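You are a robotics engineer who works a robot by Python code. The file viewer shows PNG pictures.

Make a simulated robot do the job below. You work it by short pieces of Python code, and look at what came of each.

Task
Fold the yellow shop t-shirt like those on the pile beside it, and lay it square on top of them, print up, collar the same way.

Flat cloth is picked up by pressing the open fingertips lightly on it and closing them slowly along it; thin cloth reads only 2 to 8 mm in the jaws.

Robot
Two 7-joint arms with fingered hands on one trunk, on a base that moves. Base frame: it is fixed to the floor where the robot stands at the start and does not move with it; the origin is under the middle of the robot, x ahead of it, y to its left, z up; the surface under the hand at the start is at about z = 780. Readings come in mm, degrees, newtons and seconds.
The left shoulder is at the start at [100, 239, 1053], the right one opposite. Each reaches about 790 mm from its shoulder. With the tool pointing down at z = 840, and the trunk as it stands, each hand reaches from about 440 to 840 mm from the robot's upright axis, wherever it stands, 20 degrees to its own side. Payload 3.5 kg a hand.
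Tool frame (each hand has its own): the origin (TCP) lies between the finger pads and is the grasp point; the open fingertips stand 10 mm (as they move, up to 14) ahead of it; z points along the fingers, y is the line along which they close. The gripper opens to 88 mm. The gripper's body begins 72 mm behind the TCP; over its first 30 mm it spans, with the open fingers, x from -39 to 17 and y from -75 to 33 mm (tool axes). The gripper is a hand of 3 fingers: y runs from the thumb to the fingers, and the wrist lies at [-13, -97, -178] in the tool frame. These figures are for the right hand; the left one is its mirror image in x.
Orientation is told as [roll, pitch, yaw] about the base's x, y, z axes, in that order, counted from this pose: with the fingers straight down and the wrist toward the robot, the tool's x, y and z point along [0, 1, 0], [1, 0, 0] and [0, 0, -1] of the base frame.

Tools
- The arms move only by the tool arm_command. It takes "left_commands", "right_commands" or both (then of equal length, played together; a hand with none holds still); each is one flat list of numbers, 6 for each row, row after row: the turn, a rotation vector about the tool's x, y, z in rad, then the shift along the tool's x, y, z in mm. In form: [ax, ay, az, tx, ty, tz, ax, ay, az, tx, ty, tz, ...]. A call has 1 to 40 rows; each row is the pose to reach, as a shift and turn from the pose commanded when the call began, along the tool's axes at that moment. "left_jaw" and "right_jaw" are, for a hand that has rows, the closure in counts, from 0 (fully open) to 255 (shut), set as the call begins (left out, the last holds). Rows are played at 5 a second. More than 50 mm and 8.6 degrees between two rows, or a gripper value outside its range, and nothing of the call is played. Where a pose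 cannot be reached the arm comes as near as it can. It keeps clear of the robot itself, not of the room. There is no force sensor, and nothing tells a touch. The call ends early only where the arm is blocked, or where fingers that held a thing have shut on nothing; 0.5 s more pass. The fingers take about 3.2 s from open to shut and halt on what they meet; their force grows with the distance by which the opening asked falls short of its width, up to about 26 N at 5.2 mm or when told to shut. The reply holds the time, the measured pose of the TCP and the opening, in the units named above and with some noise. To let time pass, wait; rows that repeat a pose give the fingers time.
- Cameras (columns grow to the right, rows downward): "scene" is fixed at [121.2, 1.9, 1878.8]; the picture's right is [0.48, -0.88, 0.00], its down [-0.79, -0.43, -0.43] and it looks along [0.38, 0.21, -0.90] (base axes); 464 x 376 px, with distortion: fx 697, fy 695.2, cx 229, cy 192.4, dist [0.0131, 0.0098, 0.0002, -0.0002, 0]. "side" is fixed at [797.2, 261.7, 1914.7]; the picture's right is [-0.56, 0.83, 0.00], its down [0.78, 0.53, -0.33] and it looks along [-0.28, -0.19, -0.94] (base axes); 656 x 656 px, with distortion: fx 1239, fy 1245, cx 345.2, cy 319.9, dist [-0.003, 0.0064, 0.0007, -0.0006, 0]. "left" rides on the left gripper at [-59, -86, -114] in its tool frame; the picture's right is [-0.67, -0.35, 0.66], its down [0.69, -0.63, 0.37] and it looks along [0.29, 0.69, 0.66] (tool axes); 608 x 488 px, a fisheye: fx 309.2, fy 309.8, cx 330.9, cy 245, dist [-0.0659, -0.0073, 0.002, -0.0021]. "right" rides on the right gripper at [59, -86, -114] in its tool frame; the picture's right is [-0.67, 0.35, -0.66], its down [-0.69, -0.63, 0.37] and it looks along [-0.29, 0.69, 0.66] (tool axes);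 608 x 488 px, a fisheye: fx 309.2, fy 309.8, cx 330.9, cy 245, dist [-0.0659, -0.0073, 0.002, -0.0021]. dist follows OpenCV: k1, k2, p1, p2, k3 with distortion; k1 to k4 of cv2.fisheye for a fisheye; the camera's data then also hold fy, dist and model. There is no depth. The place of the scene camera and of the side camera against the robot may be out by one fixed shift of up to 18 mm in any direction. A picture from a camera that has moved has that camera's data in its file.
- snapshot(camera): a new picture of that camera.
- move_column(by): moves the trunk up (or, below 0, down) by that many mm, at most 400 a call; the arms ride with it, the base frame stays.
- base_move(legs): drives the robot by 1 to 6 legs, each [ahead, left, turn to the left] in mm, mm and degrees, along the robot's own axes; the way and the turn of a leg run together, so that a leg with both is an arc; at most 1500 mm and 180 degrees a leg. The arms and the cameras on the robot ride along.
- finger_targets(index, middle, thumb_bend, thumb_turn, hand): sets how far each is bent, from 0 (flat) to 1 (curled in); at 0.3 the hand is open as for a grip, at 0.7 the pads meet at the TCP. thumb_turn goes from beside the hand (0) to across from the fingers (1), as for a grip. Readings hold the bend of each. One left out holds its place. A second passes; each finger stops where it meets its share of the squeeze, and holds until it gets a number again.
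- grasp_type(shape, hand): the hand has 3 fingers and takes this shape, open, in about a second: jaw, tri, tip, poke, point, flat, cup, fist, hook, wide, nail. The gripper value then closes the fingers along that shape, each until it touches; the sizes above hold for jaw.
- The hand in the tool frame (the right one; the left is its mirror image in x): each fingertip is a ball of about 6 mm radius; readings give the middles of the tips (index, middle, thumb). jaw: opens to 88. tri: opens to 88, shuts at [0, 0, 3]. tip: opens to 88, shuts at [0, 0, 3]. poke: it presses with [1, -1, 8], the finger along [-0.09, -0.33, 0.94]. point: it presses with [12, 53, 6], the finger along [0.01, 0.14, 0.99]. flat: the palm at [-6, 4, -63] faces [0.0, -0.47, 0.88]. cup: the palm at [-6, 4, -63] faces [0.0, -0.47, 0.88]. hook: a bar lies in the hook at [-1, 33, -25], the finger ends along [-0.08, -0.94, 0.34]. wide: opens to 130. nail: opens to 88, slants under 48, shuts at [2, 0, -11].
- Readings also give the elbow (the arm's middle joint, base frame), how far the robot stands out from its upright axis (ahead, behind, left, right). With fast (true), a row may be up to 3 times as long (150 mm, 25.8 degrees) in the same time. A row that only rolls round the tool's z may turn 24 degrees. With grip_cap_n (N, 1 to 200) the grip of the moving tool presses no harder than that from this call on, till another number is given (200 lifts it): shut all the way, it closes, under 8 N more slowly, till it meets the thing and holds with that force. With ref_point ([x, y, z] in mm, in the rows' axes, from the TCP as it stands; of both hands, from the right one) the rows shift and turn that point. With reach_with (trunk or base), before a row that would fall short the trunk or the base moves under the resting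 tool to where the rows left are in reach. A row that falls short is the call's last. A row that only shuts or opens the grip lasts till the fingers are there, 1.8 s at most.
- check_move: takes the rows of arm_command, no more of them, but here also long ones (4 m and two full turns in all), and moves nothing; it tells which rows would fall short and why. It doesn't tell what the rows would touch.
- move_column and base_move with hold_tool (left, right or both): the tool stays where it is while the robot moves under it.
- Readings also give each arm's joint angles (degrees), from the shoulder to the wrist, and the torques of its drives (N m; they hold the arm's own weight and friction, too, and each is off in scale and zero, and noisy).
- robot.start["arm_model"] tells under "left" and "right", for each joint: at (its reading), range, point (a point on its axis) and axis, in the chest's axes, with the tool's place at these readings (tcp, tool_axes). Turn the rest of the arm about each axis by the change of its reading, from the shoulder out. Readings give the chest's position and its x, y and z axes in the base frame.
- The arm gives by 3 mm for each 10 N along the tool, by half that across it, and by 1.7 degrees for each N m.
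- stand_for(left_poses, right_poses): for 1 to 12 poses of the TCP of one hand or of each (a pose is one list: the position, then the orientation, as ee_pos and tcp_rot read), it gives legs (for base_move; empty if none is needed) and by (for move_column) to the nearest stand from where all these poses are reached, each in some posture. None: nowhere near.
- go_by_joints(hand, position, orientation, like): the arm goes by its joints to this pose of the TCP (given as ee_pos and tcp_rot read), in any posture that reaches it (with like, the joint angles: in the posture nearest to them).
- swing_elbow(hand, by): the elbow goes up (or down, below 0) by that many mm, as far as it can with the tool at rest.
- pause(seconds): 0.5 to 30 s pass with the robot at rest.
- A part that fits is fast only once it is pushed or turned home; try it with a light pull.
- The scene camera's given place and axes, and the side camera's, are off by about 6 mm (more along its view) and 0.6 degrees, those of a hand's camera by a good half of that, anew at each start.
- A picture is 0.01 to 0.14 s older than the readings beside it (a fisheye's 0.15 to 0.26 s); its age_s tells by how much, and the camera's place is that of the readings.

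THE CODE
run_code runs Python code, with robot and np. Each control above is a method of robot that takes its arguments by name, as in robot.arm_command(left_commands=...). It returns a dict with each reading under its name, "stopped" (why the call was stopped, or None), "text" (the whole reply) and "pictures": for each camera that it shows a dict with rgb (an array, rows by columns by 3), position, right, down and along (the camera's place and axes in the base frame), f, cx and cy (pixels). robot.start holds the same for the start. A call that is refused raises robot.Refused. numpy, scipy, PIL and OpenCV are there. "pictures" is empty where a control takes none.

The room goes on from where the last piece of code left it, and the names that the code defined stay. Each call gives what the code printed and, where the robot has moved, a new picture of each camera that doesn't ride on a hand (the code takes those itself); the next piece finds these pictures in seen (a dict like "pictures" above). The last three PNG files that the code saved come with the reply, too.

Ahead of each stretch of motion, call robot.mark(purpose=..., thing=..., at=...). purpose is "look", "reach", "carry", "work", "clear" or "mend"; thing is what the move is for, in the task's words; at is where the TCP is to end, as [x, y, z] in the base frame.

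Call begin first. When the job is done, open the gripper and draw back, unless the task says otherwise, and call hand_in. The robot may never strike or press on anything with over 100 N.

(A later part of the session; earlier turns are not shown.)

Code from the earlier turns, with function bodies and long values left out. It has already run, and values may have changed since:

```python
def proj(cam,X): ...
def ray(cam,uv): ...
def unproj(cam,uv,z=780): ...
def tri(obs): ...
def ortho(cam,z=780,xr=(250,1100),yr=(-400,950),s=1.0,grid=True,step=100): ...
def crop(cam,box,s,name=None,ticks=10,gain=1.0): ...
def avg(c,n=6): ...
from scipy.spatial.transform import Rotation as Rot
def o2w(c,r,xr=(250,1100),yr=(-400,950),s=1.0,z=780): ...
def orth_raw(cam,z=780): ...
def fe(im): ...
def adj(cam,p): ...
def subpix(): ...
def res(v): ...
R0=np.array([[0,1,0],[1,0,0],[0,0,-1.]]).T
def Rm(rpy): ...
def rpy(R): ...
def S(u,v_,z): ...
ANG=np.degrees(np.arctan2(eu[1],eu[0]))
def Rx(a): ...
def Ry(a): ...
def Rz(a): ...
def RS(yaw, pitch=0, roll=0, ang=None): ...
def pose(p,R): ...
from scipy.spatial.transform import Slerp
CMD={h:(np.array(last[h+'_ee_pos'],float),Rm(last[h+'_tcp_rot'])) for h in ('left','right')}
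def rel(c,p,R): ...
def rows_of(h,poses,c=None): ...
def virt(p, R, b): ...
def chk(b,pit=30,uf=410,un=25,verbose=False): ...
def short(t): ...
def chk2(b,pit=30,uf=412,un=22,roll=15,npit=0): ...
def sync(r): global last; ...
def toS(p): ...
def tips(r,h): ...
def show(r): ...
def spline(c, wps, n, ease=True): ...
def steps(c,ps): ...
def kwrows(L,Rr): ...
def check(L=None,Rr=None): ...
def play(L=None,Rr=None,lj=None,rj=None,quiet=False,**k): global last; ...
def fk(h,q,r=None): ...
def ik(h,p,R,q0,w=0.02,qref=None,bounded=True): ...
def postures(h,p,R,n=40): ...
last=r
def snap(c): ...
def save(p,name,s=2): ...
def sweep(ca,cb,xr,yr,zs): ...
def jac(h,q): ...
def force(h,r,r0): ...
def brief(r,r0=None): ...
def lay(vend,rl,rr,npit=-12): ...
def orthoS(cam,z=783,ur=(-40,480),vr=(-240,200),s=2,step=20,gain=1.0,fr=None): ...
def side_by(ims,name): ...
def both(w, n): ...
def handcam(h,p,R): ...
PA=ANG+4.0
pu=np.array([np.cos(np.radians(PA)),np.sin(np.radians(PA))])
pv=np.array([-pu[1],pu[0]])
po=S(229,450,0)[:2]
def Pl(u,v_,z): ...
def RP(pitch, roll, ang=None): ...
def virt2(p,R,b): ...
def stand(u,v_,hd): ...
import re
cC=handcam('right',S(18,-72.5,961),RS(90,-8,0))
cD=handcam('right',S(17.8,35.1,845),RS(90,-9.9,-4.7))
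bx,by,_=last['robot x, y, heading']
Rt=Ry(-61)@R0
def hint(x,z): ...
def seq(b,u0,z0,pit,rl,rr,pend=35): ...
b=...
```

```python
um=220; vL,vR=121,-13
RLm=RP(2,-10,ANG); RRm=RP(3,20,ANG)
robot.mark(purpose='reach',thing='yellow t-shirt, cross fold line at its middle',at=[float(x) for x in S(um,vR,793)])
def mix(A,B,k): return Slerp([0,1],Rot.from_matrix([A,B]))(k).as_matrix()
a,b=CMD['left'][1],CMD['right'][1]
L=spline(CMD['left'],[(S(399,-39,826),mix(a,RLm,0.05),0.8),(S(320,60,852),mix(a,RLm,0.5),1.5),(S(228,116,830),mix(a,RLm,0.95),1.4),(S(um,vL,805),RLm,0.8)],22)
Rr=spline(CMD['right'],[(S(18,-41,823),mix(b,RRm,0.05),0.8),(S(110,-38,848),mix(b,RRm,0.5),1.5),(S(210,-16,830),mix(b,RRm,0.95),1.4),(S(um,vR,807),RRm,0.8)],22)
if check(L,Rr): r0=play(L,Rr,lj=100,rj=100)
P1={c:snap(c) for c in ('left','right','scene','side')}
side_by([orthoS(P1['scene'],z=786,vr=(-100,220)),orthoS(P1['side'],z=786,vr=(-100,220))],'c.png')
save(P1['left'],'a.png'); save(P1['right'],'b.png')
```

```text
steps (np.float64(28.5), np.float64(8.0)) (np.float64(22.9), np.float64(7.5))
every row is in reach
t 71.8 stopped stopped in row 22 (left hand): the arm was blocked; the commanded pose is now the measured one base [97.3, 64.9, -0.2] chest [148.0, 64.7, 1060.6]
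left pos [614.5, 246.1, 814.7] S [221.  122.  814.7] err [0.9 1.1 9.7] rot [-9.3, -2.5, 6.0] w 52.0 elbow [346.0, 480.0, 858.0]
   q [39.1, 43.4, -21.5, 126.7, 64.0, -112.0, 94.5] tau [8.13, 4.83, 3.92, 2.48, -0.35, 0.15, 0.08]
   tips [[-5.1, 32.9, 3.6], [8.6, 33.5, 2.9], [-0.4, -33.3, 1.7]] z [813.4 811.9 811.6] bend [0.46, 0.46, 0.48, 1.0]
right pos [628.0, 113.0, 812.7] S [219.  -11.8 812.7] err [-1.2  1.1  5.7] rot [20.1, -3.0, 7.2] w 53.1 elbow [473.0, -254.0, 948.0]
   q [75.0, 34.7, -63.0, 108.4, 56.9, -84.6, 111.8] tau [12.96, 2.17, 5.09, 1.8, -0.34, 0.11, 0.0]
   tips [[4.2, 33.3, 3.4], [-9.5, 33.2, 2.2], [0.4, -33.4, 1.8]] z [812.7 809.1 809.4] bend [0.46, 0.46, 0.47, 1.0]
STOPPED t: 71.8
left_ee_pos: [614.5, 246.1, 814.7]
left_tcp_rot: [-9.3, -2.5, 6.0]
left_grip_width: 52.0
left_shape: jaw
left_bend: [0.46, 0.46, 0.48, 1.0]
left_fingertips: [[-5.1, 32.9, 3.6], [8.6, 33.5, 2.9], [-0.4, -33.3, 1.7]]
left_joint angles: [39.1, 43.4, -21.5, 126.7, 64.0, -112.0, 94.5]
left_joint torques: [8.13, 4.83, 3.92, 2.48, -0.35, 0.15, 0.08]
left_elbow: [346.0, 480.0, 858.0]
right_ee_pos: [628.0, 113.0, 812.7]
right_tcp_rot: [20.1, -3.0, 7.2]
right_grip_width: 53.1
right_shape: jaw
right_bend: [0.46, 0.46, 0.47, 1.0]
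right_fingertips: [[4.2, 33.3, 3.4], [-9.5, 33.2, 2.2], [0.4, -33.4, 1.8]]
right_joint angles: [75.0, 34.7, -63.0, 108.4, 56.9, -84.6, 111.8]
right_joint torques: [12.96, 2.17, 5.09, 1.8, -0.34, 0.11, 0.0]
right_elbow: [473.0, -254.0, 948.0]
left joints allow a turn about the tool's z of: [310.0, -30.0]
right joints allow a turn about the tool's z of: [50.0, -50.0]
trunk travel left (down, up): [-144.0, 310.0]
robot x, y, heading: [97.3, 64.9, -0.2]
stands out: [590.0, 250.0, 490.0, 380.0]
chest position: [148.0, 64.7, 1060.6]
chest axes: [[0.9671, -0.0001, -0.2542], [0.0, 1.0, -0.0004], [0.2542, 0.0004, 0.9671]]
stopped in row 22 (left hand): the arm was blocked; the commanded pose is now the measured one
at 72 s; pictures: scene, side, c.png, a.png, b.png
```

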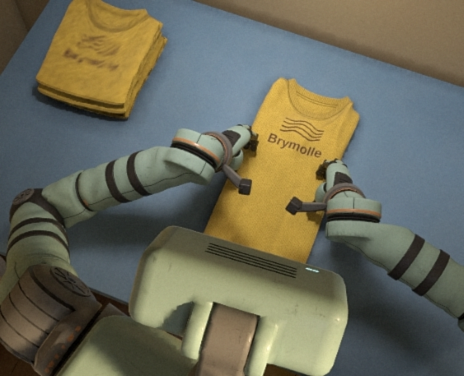

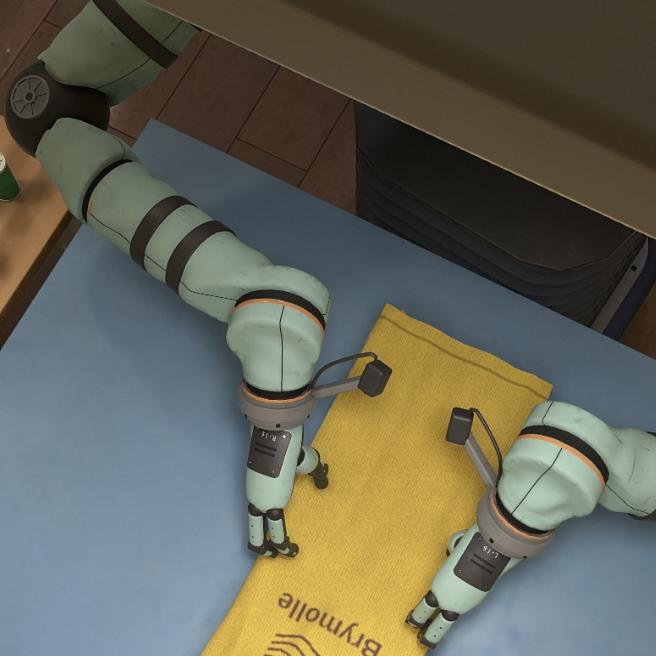

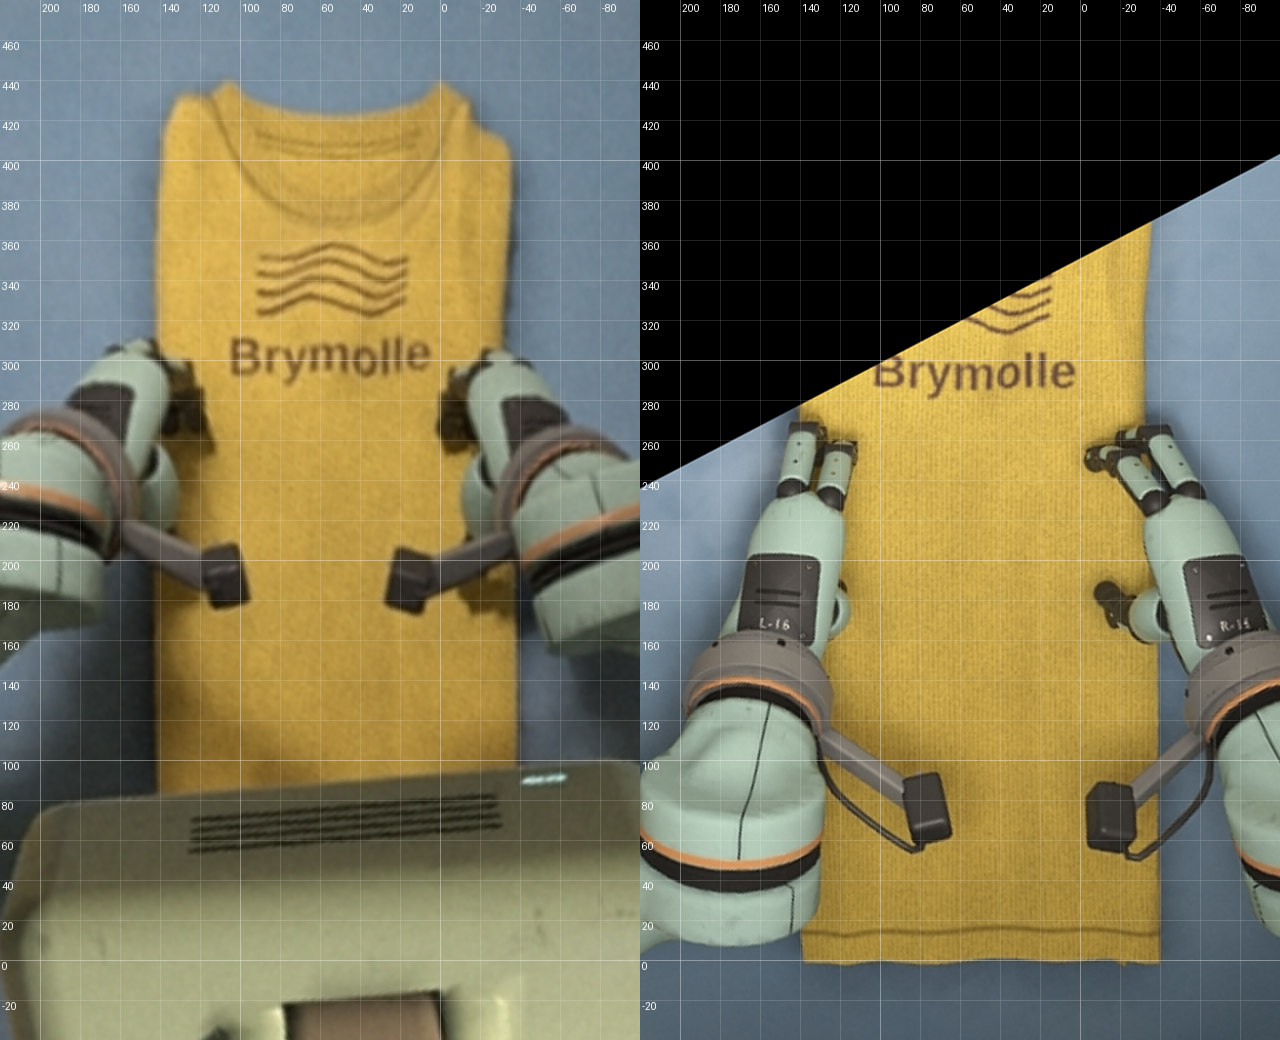

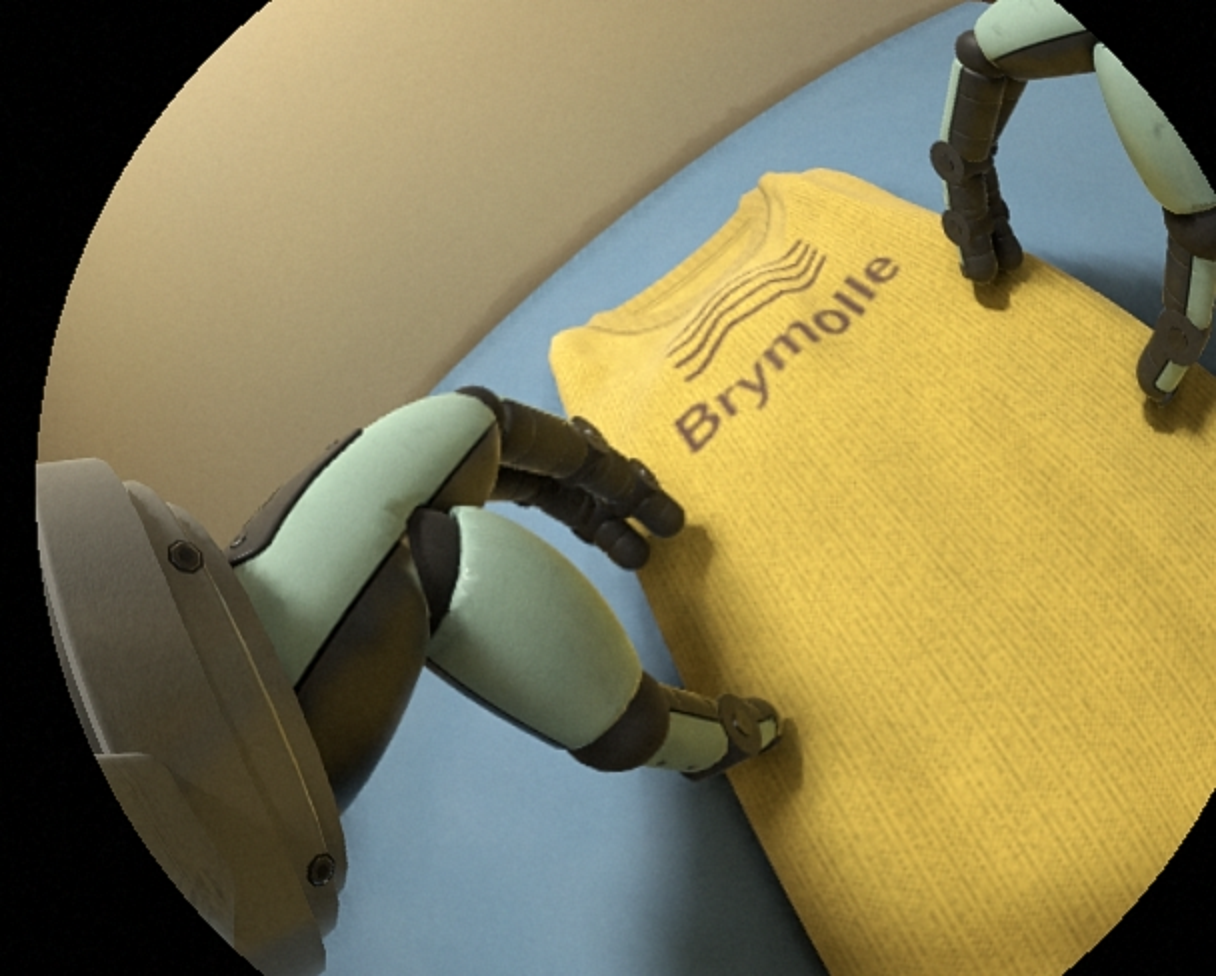

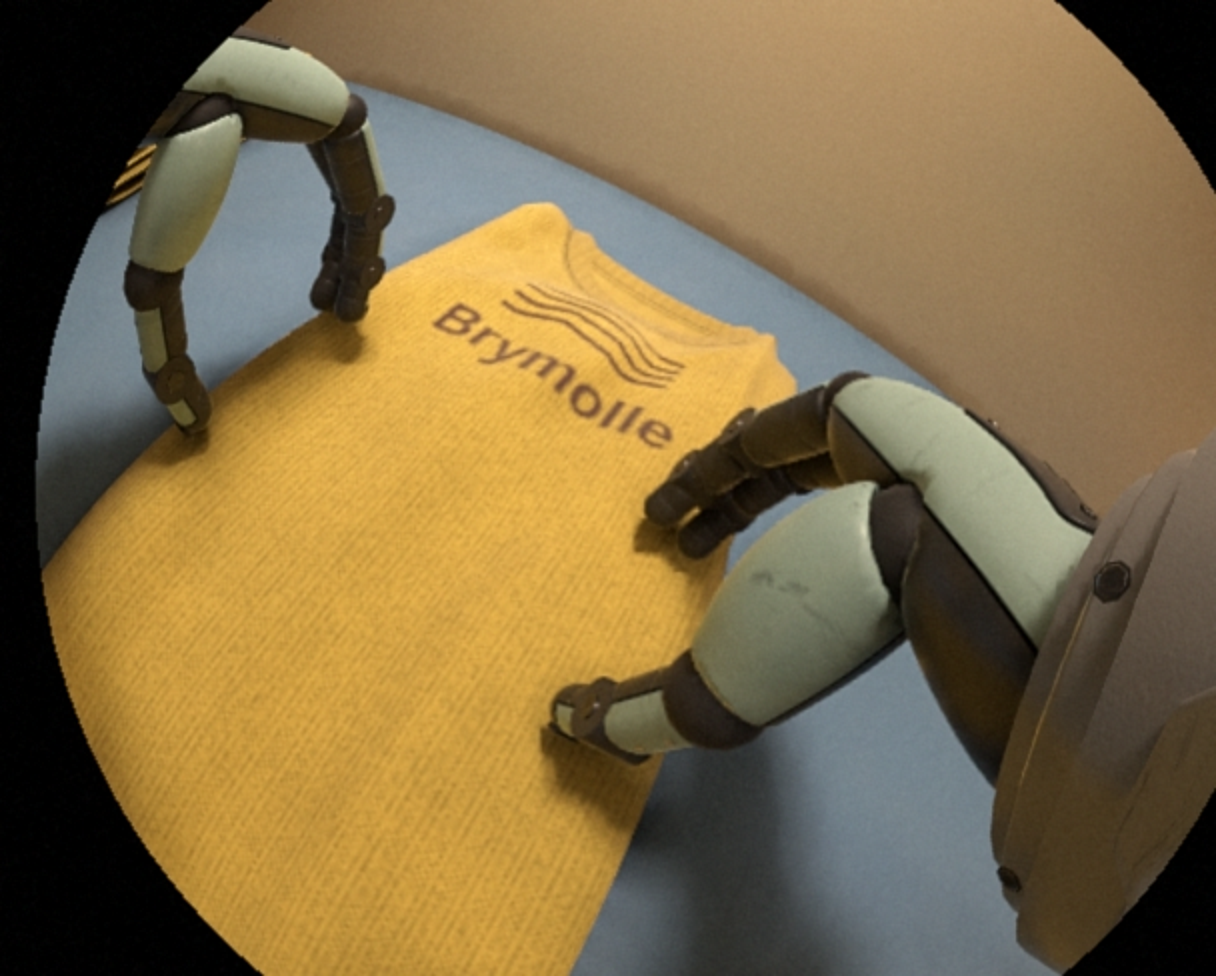

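```python
sync(last)
robot.mark(purpose='mend',thing='left elbow, clear of the table',at=[float(x) for x in last['left_ee_pos']])
r=robot.swing_elbow(hand='left',by=150); sync(r); show(r)
```

```text
t 73.0 stopped None base [97.5, 65.0, -0.2] chest [148.0, 65.0, 1061.4]
left pos [614.9, 245.9, 814.9] S [221.4 121.8 814.9] err [0. 0. 0.] rot [-9.4, -2.6, 6.0] w 52.0 elbow [385.0, 537.0, 1007.0]
   q [64.3, 69.6, -57.7, 128.0, 62.9, -86.1, 112.5] tau [8.94, 6.8, 4.9, 1.15, -0.36, 0.03, 0.1]
   tips [[-5.1, 32.9, 3.6], [8.6, 33.5, 2.9], [-0.4, -33.3, 1.7]] z [813.7 812.2 811.8] bend [0.46, 0.46, 0.48, 1.0]
right pos [628.1, 113.3, 812.2] S [219.1 -11.5 812.2] err [0. 0. 0.] rot [20.1, -3.0, 7.2] w 53.1 elbow [473.0, -254.0, 949.0]
   q [74.8, 34.6, -63.1, 108.3, 56.7, -84.4, 111.7] tau [13.39, 2.72, 4.79, 2.16, -0.28, 0.0, 0.06]
   tips [[4.2, 33.3, 3.4], [-9.5, 33.2, 2.2], [0.4, -33.4, 1.8]] z [812.2 808.6 808.9] bend [0.46, 0.46, 0.47, 1.0]
at 73 s; pictures: scene, side
```

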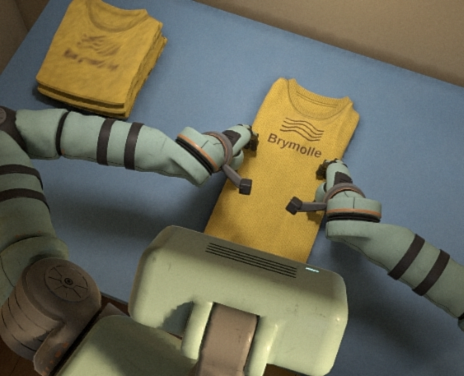

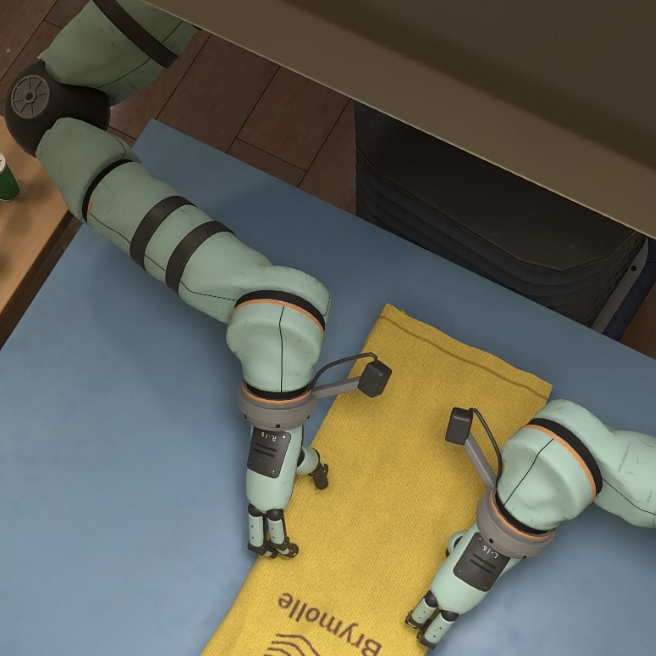

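```python
um=218; vL,vR=121,-12
RLm=RP(2,-10,ANG); RRm=RP(3,20,ANG)
robot.mark(purpose='reach',thing='yellow t-shirt, cross fold line at its middle',at=[float(x) for x in S(um,vR,793)])
L=spline(CMD['left'],[(S(um,vL,799),RLm,1)],5); Rr=spline(CMD['right'],[(S(um,vR,799.5),RRm,1)],5)
if check(L,Rr):
    r0=play(L,Rr,quiet=True); brief(r0)
    r=play([(S(um,vL,795.5),RLm),(S(um,vL,793),RLm)],[(S(um,vR,796),RRm),(S(um,vR,793.5),RRm)],quiet=True); brief(r,r0); print(r['left_elbow'],r['right_elbow'])
P1={c:snap(c) for c in ('left','right')}
crop(P1['left'],(270,80,608,440),3,'a.png',gain=1.1); crop(P1['right'],(30,80,400,440),3,'b.png',gain=1.3)
```

```text
steps (np.float64(4.1), np.float64(0.3)) (np.float64(3.2), np.float64(0.1))
every row is in reach
left S [217.6 121.  798.6] err [-0.4 -0.1 -0.4] low [791.1 789.5 789.8] w 52.0 tips [[-5.1, 32.9, 3.6], [8.6, 33.5, 2.9], [-0.4, -33.3, 1.7]] F 
right S [217.7 -12.9 799.8] err [-0.2 -1.   0.3] low [793.8 790.2 790.5] w 53.1 tips [[4.2, 33.3, 3.4], [-9.5, 33.2, 2.2], [0.4, -33.4, 1.8]] F 
left S [217.8 120.8 793.9] err [-0.2 -0.3  0.9] low [786.4 784.8 785.1] w 52.2 tips [[-5.1, 32.9, 3.6], [8.6, 33.5, 2.9], [-0.4, -33.3, 1.7]] F [0.  0.8 2.3]
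right S [217.8 -13.1 795.1] err [-0.1 -1.2  1.6] low [789.1 785.5 785.8] w 53.1 tips [[4.2, 33.3, 3.4], [-9.5, 33.2, 2.2], [0.4, -33.4, 1.8]] F [ 0.2 -0.9  3.8]
[383.0, 535.0, 993.0] [468.0, -255.0, 938.0]
at 76 s; pictures: scene, side, a.png, b.png
```

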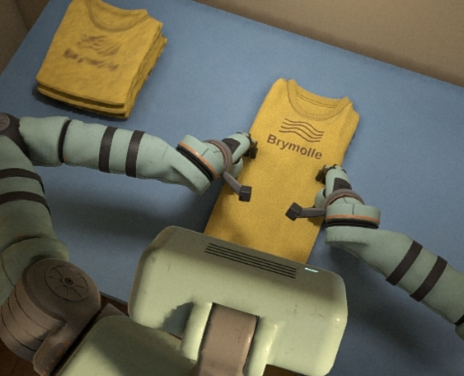

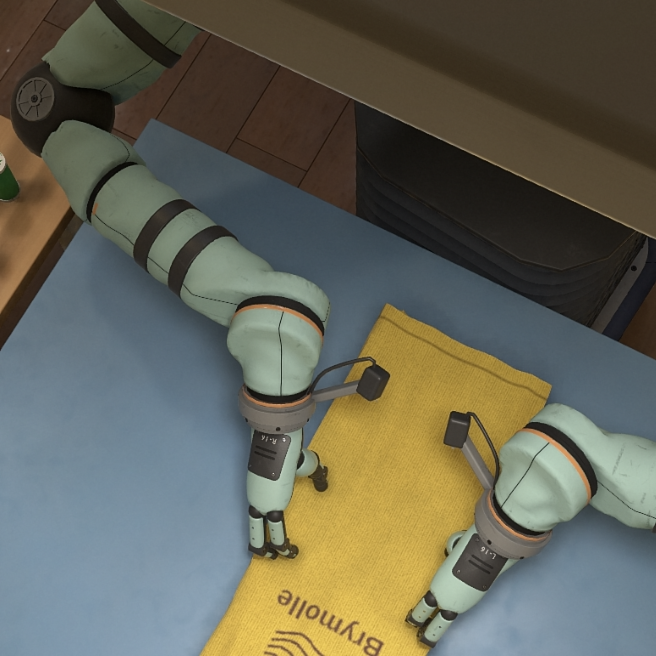

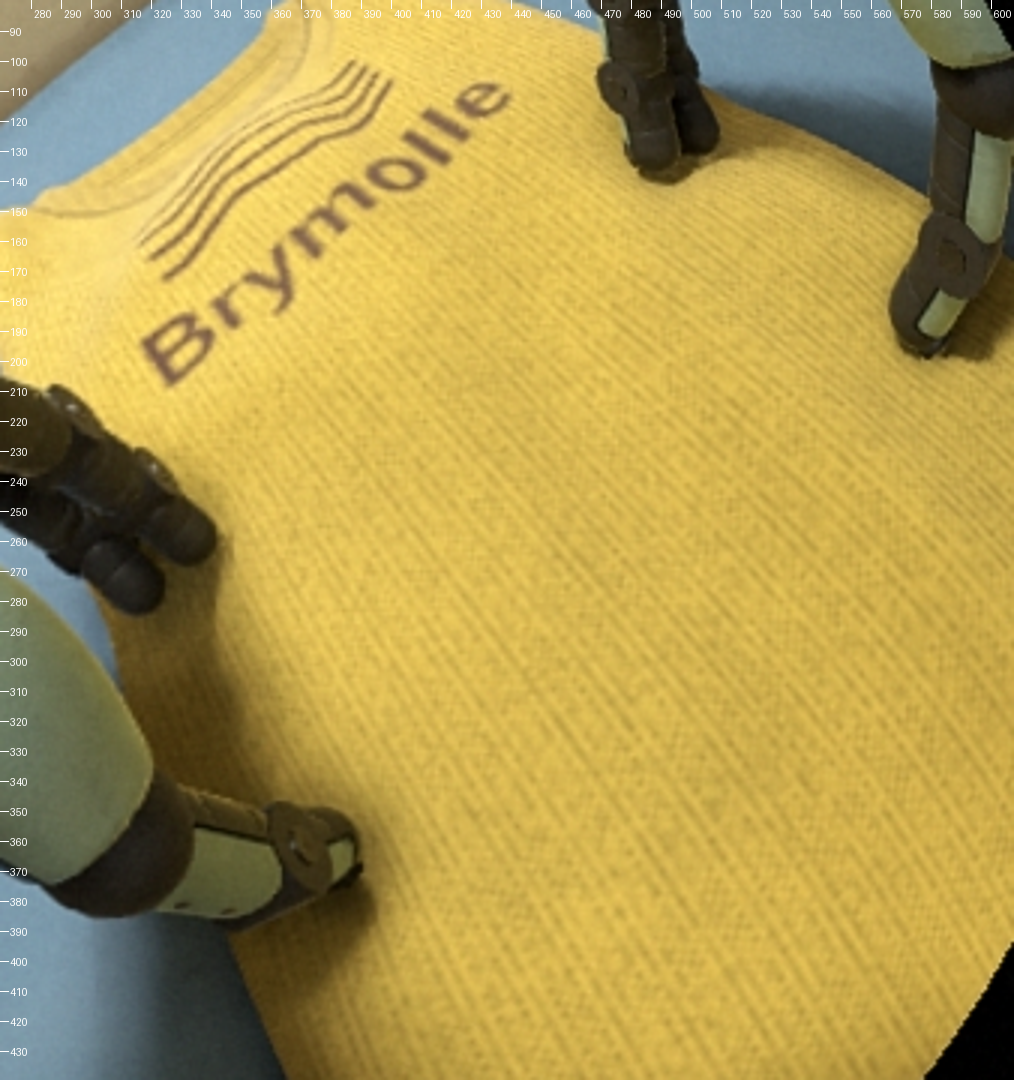

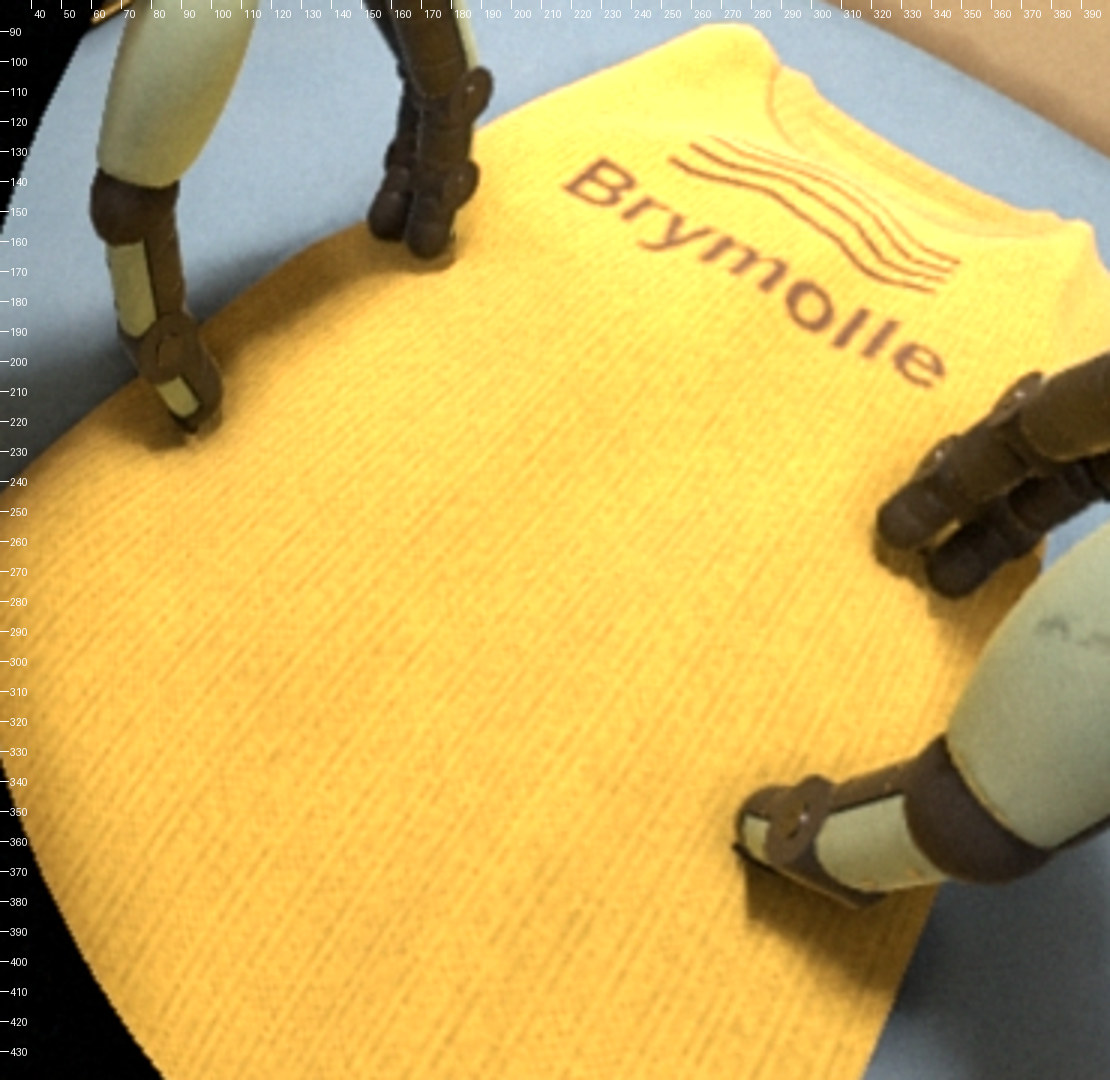

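```python
robot.mark(purpose='reach',thing='yellow t-shirt, pinch the cross fold',at=[float(x) for x in S(um+22,vR,793)])
sh=list(np.linspace(0,22,10)[1:])+[22]
r=play([(S(um+s,vL,792.3),RLm) for s in sh],[(S(um+s,vR,793.3),RRm) for s in sh],lj=255,rj=255,quiet=True); brief(r,r0)
P1={c:snap(c) for c in ('left','right')}
crop(P1['left'],(270,80,608,440),3,'a.png',gain=1.1); crop(P1['right'],(30,80,400,440),3,'b.png',gain=1.3)
```

```text
left S [239.2 120.8 794.2] err [-0.8 -0.3  1.9] low [786.3 783.6 785.6] w 3.5 tips [[-5.6, 1.2, 2.9], [9.5, 6.1, 3.3], [0.1, -15.4, 2.1]] F [0.2 0.2 3.8]
right S [240.1 -12.6 796. ] err [ 0.2 -0.6  2.7] low [788.8 783.4 785.7] w 1.6 tips [[6.9, 2.7, 4.0], [-8.8, 6.7, 4.2], [1.3, -16.2, 4.1]] F [ 1.4 -0.4  5.5]
at 79 s; pictures: scene, side, a.png, b.png
```

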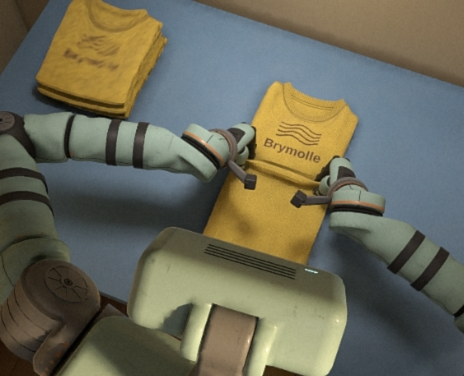

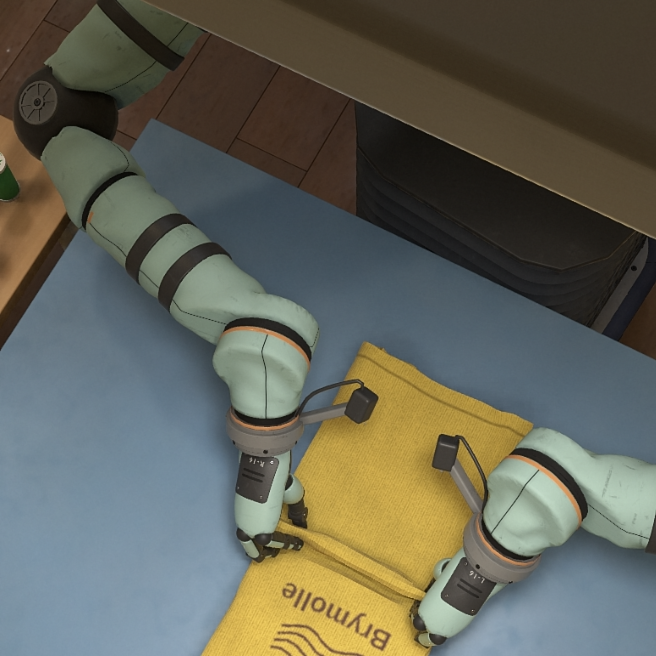

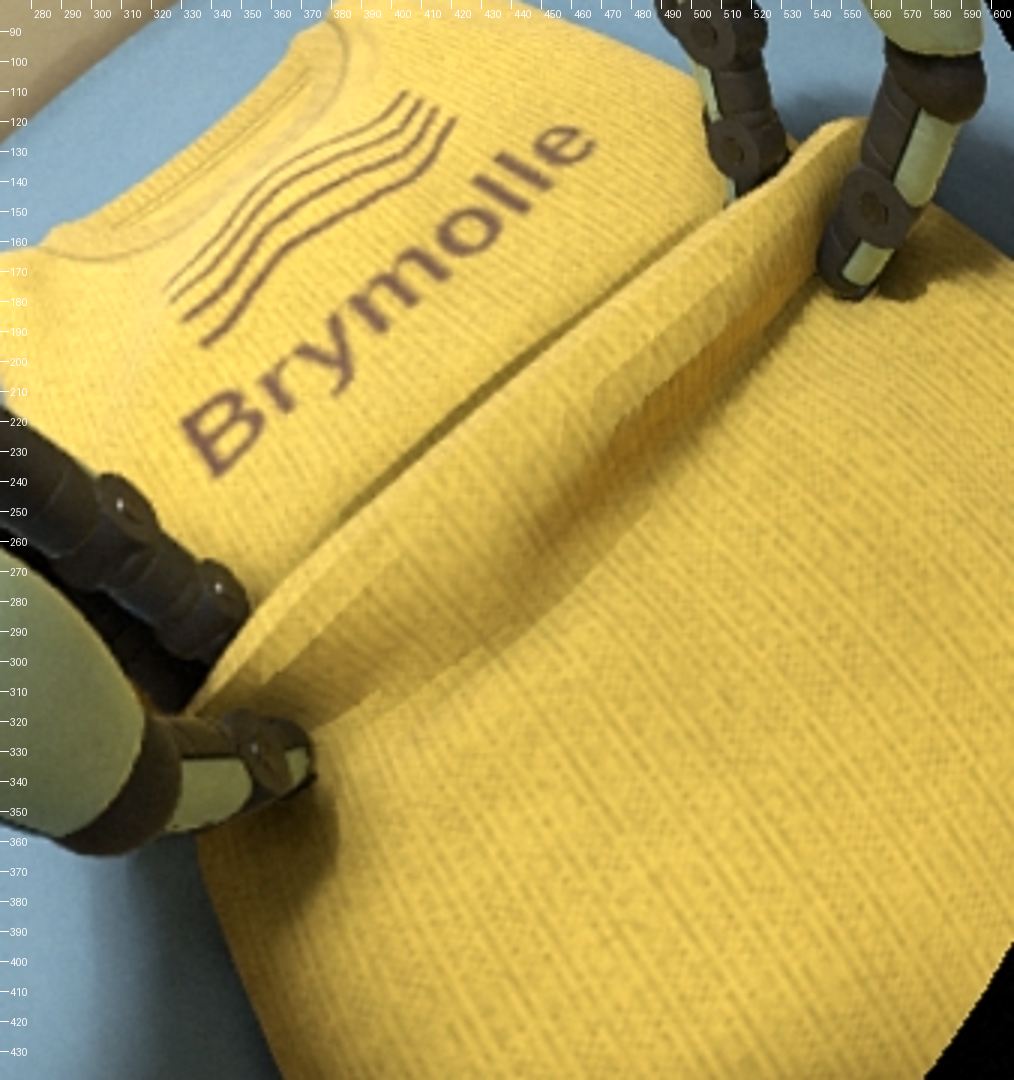

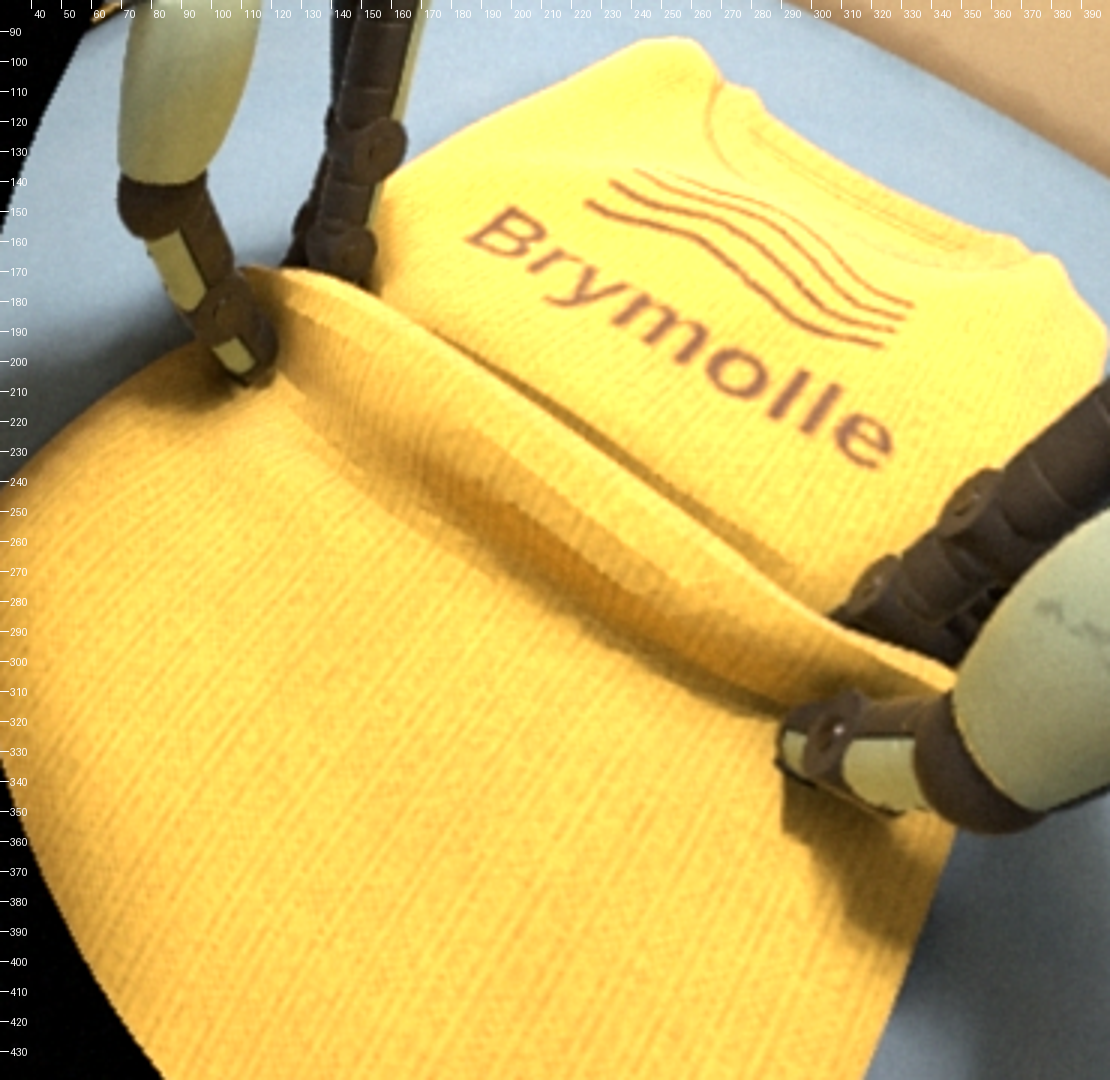

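```python
robot.mark(purpose='carry',thing='yellow t-shirt, lift it by the cross fold',at=[float(x) for x in S(245,vR,1055)])
L=spline(CMD['left'],[(S(241,vL,860),RP(2,-10,ANG),1),(S(243,vL+.5,990),RP(6,-10,ANG),1.5),(S(245,vL+.5,1055),RP(12,-10,ANG),1)],26)
Rr=spline(CMD['right'],[(S(241,vR,860),RP(3,20,ANG),1),(S(243,vR-.5,990),RP(6,20,ANG),1.5),(S(245,vR-.5,1055),RP(12,20,ANG),1)],26)
if check(L,Rr): r=play(L,Rr)
P1={c:snap(c) for c in ('left','right','scene','side')}
save(P1['left'],'a.png'); save(P1['right'],'b.png'); save(P1['scene'],'c.png',3)
```

```text
steps (np.float64(15.9), np.float64(0.9)) (np.float64(15.9), np.float64(0.9))
every row is in reach
t 85.4 stopped None base [97.5, 65.0, -0.2] chest [148.3, 65.3, 1061.6]
left pos [638.5, 248.3, 1054.6] S [ 245.1  121.4 1054.6] err [ 0.1 -0.1 -0.4] rot [-9.8, -11.7, 6.5] w 0.0 elbow [393.0, 530.0, 1127.0]
   q [94.0, 77.7, -48.0, 124.4, 97.1, -101.1, 109.5] tau [9.96, 4.52, 4.66, -0.79, -0.51, -0.01, 0.15]
   tips [[-5.2, 0.5, 3.4], [10.2, 0.7, 4.4], [0.2, -13.0, 2.7]] z [1052.3 1048.8 1049.3] bend [0.71, 0.71, 0.65, 1.0]
right pos [654.6, 114.6, 1054.8] S [ 245.6  -13.3 1054.8] err [ 0.7 -0.7 -0.2] rot [20.1, -11.8, 6.8] w 0.0 elbow [500.0, -240.0, 1092.0]
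   q [100.3, 39.9, -50.6, 106.2, 83.9, -99.4, 112.5] tau [14.23, 3.89, 5.16, -0.16, -0.44, 0.01, -0.02]
   tips [[6.4, 2.1, 3.7], [-6.5, 5.6, 2.9], [1.4, -12.0, 2.4]] z [1054.  1051.1 1050.6] bend [0.7, 0.69, 0.66, 1.0]
at 86 s; pictures: scene, side, a.png, b.png, c.png
```

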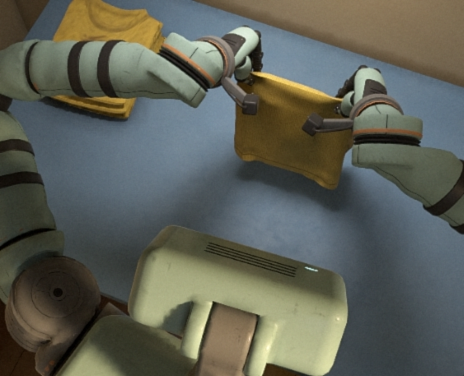

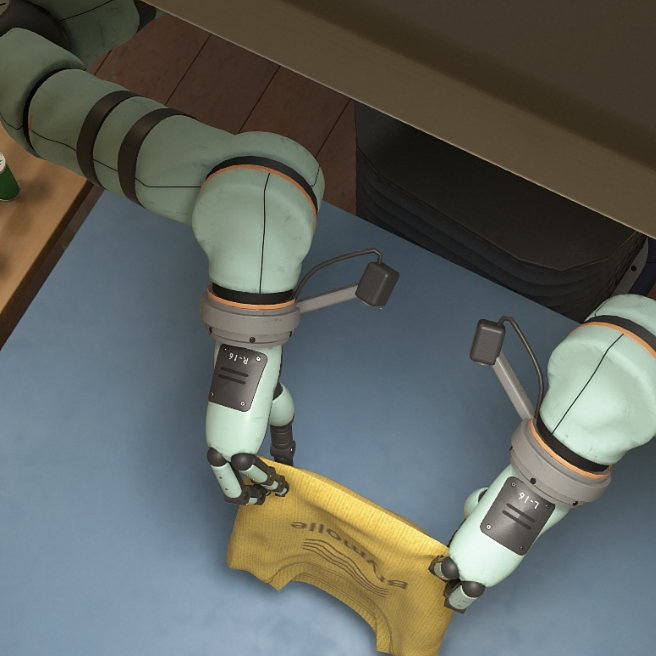

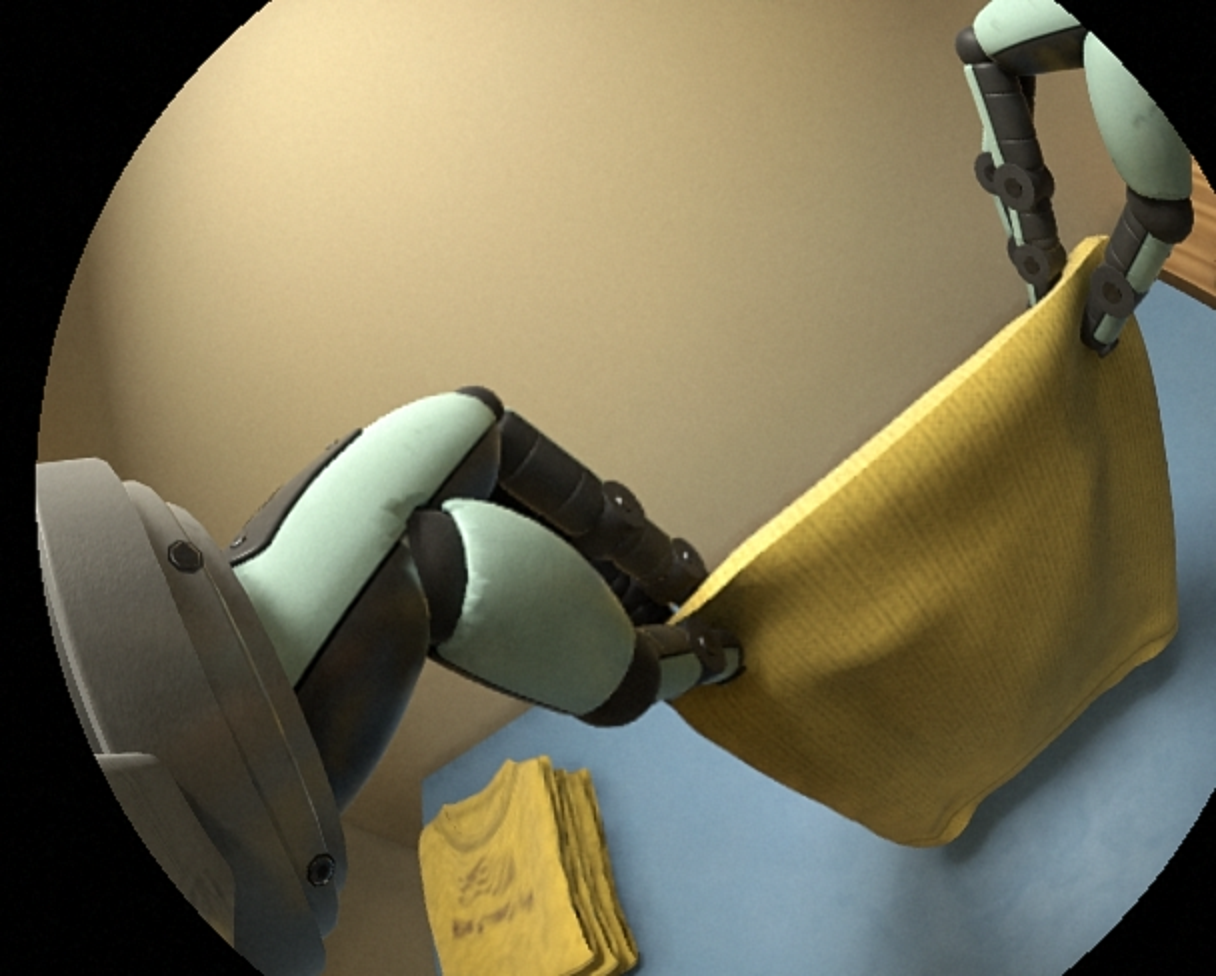

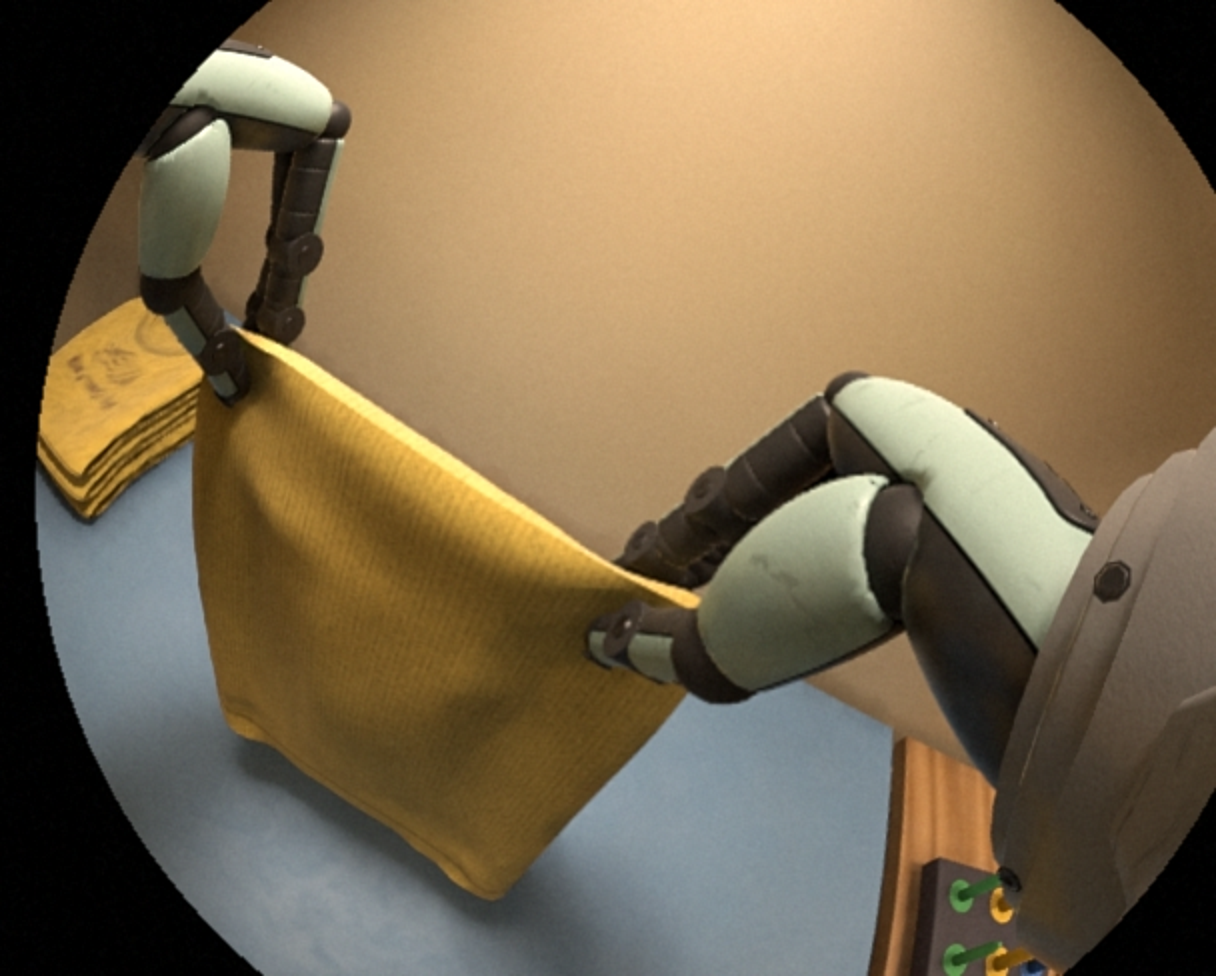

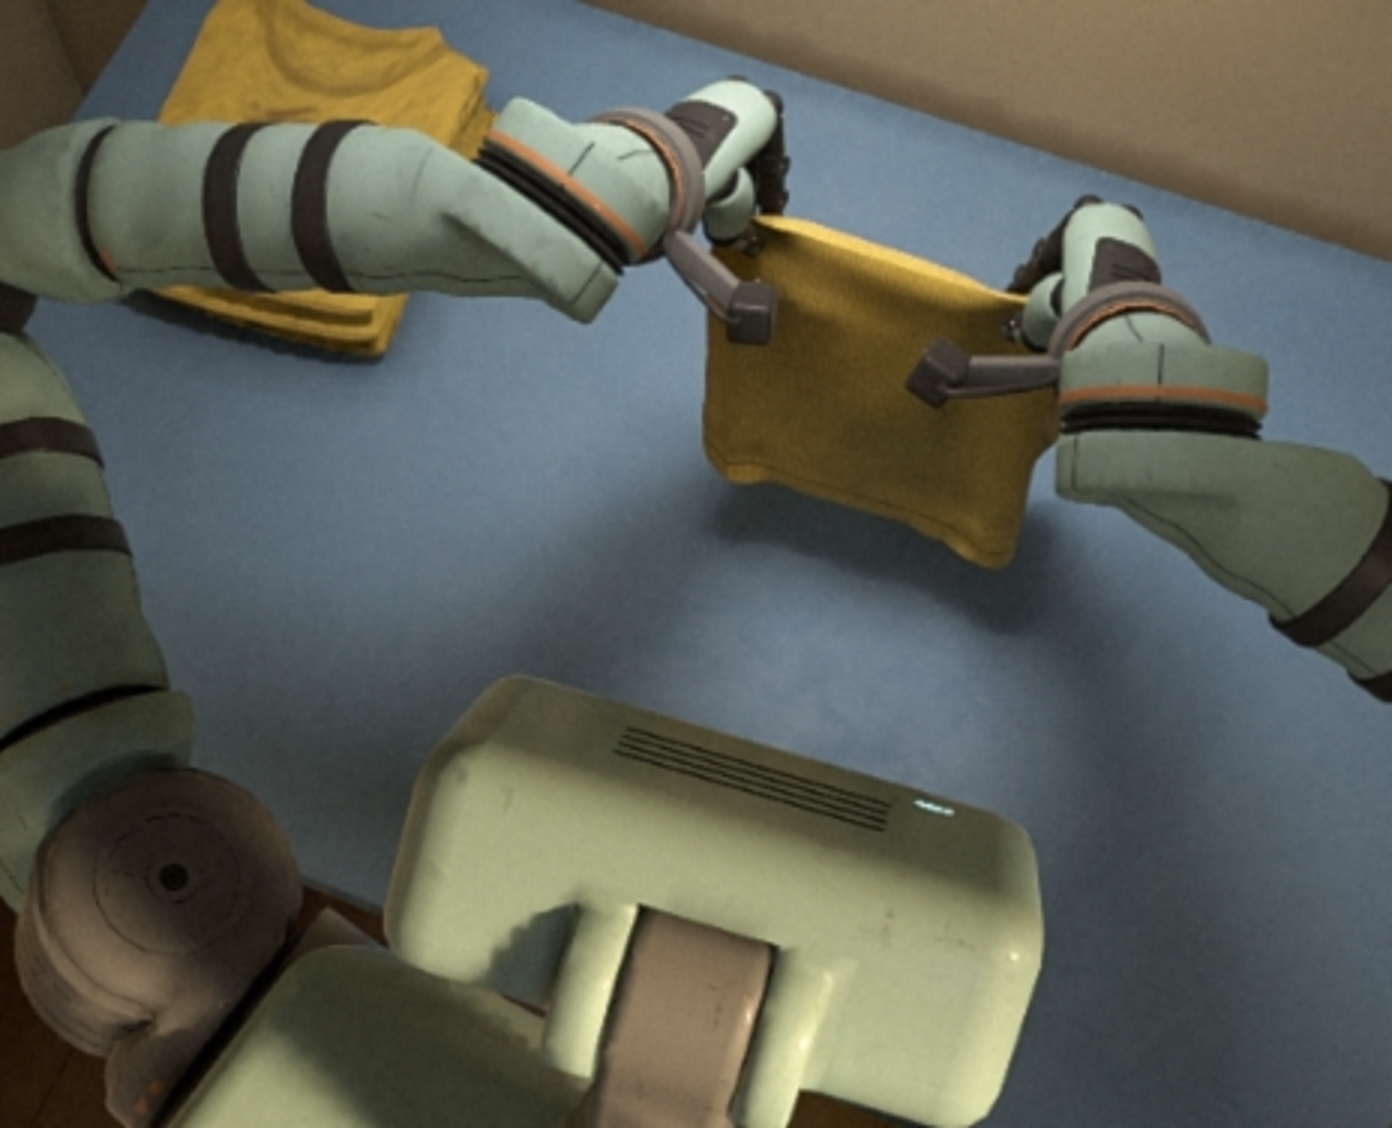

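```python
for n,ob in [('hemR',[('scene',(334,189)),('right',(247,449)),('left',(585,323))]),('hemL',[('scene',(246,161)),('right',(123,369)),('left',(470,422))])]:
    X,e=tri([(P1[c],uv) for c,uv in ob]); print(n,toS(X).round(),np.round(e,1))
for z in (850,865): print('collar',z,[toS(unproj(P1['side'],uv,z)).round() for uv in ((229,566),(277,590),(325,594),(378,652))])
A={c:avg(c,5) for c in ('left','right')}
crop(A['left'],(195,365,335,488),7,'a.png'); crop(A['right'],(10,135,120,270),7,'b.png',gain=1.3)
side_by([orthoS(A['left'],z=831,ur=(200,490),vr=(340,600),s=3),orthoS(A['right'],z=831,ur=(200,490),vr=(340,600),s=3,gain=1.3)],'c.png')
```

```text
hemR [212. -39. 843.] [5.  2.2 6.4]
hemL [211. 118. 835.] [4.2 4.  6.3]
collar 850 [array([295., -41., 850.]), array([294.,   4., 850.]), array([278.,  42., 850.]), array([299., 103., 850.])]
collar 865 [array([297., -39., 865.]), array([295.,   6., 865.]), array([280.,  43., 865.]), array([301., 104., 865.])]
at 86 s; pictures: a.png, b.png, c.png
```

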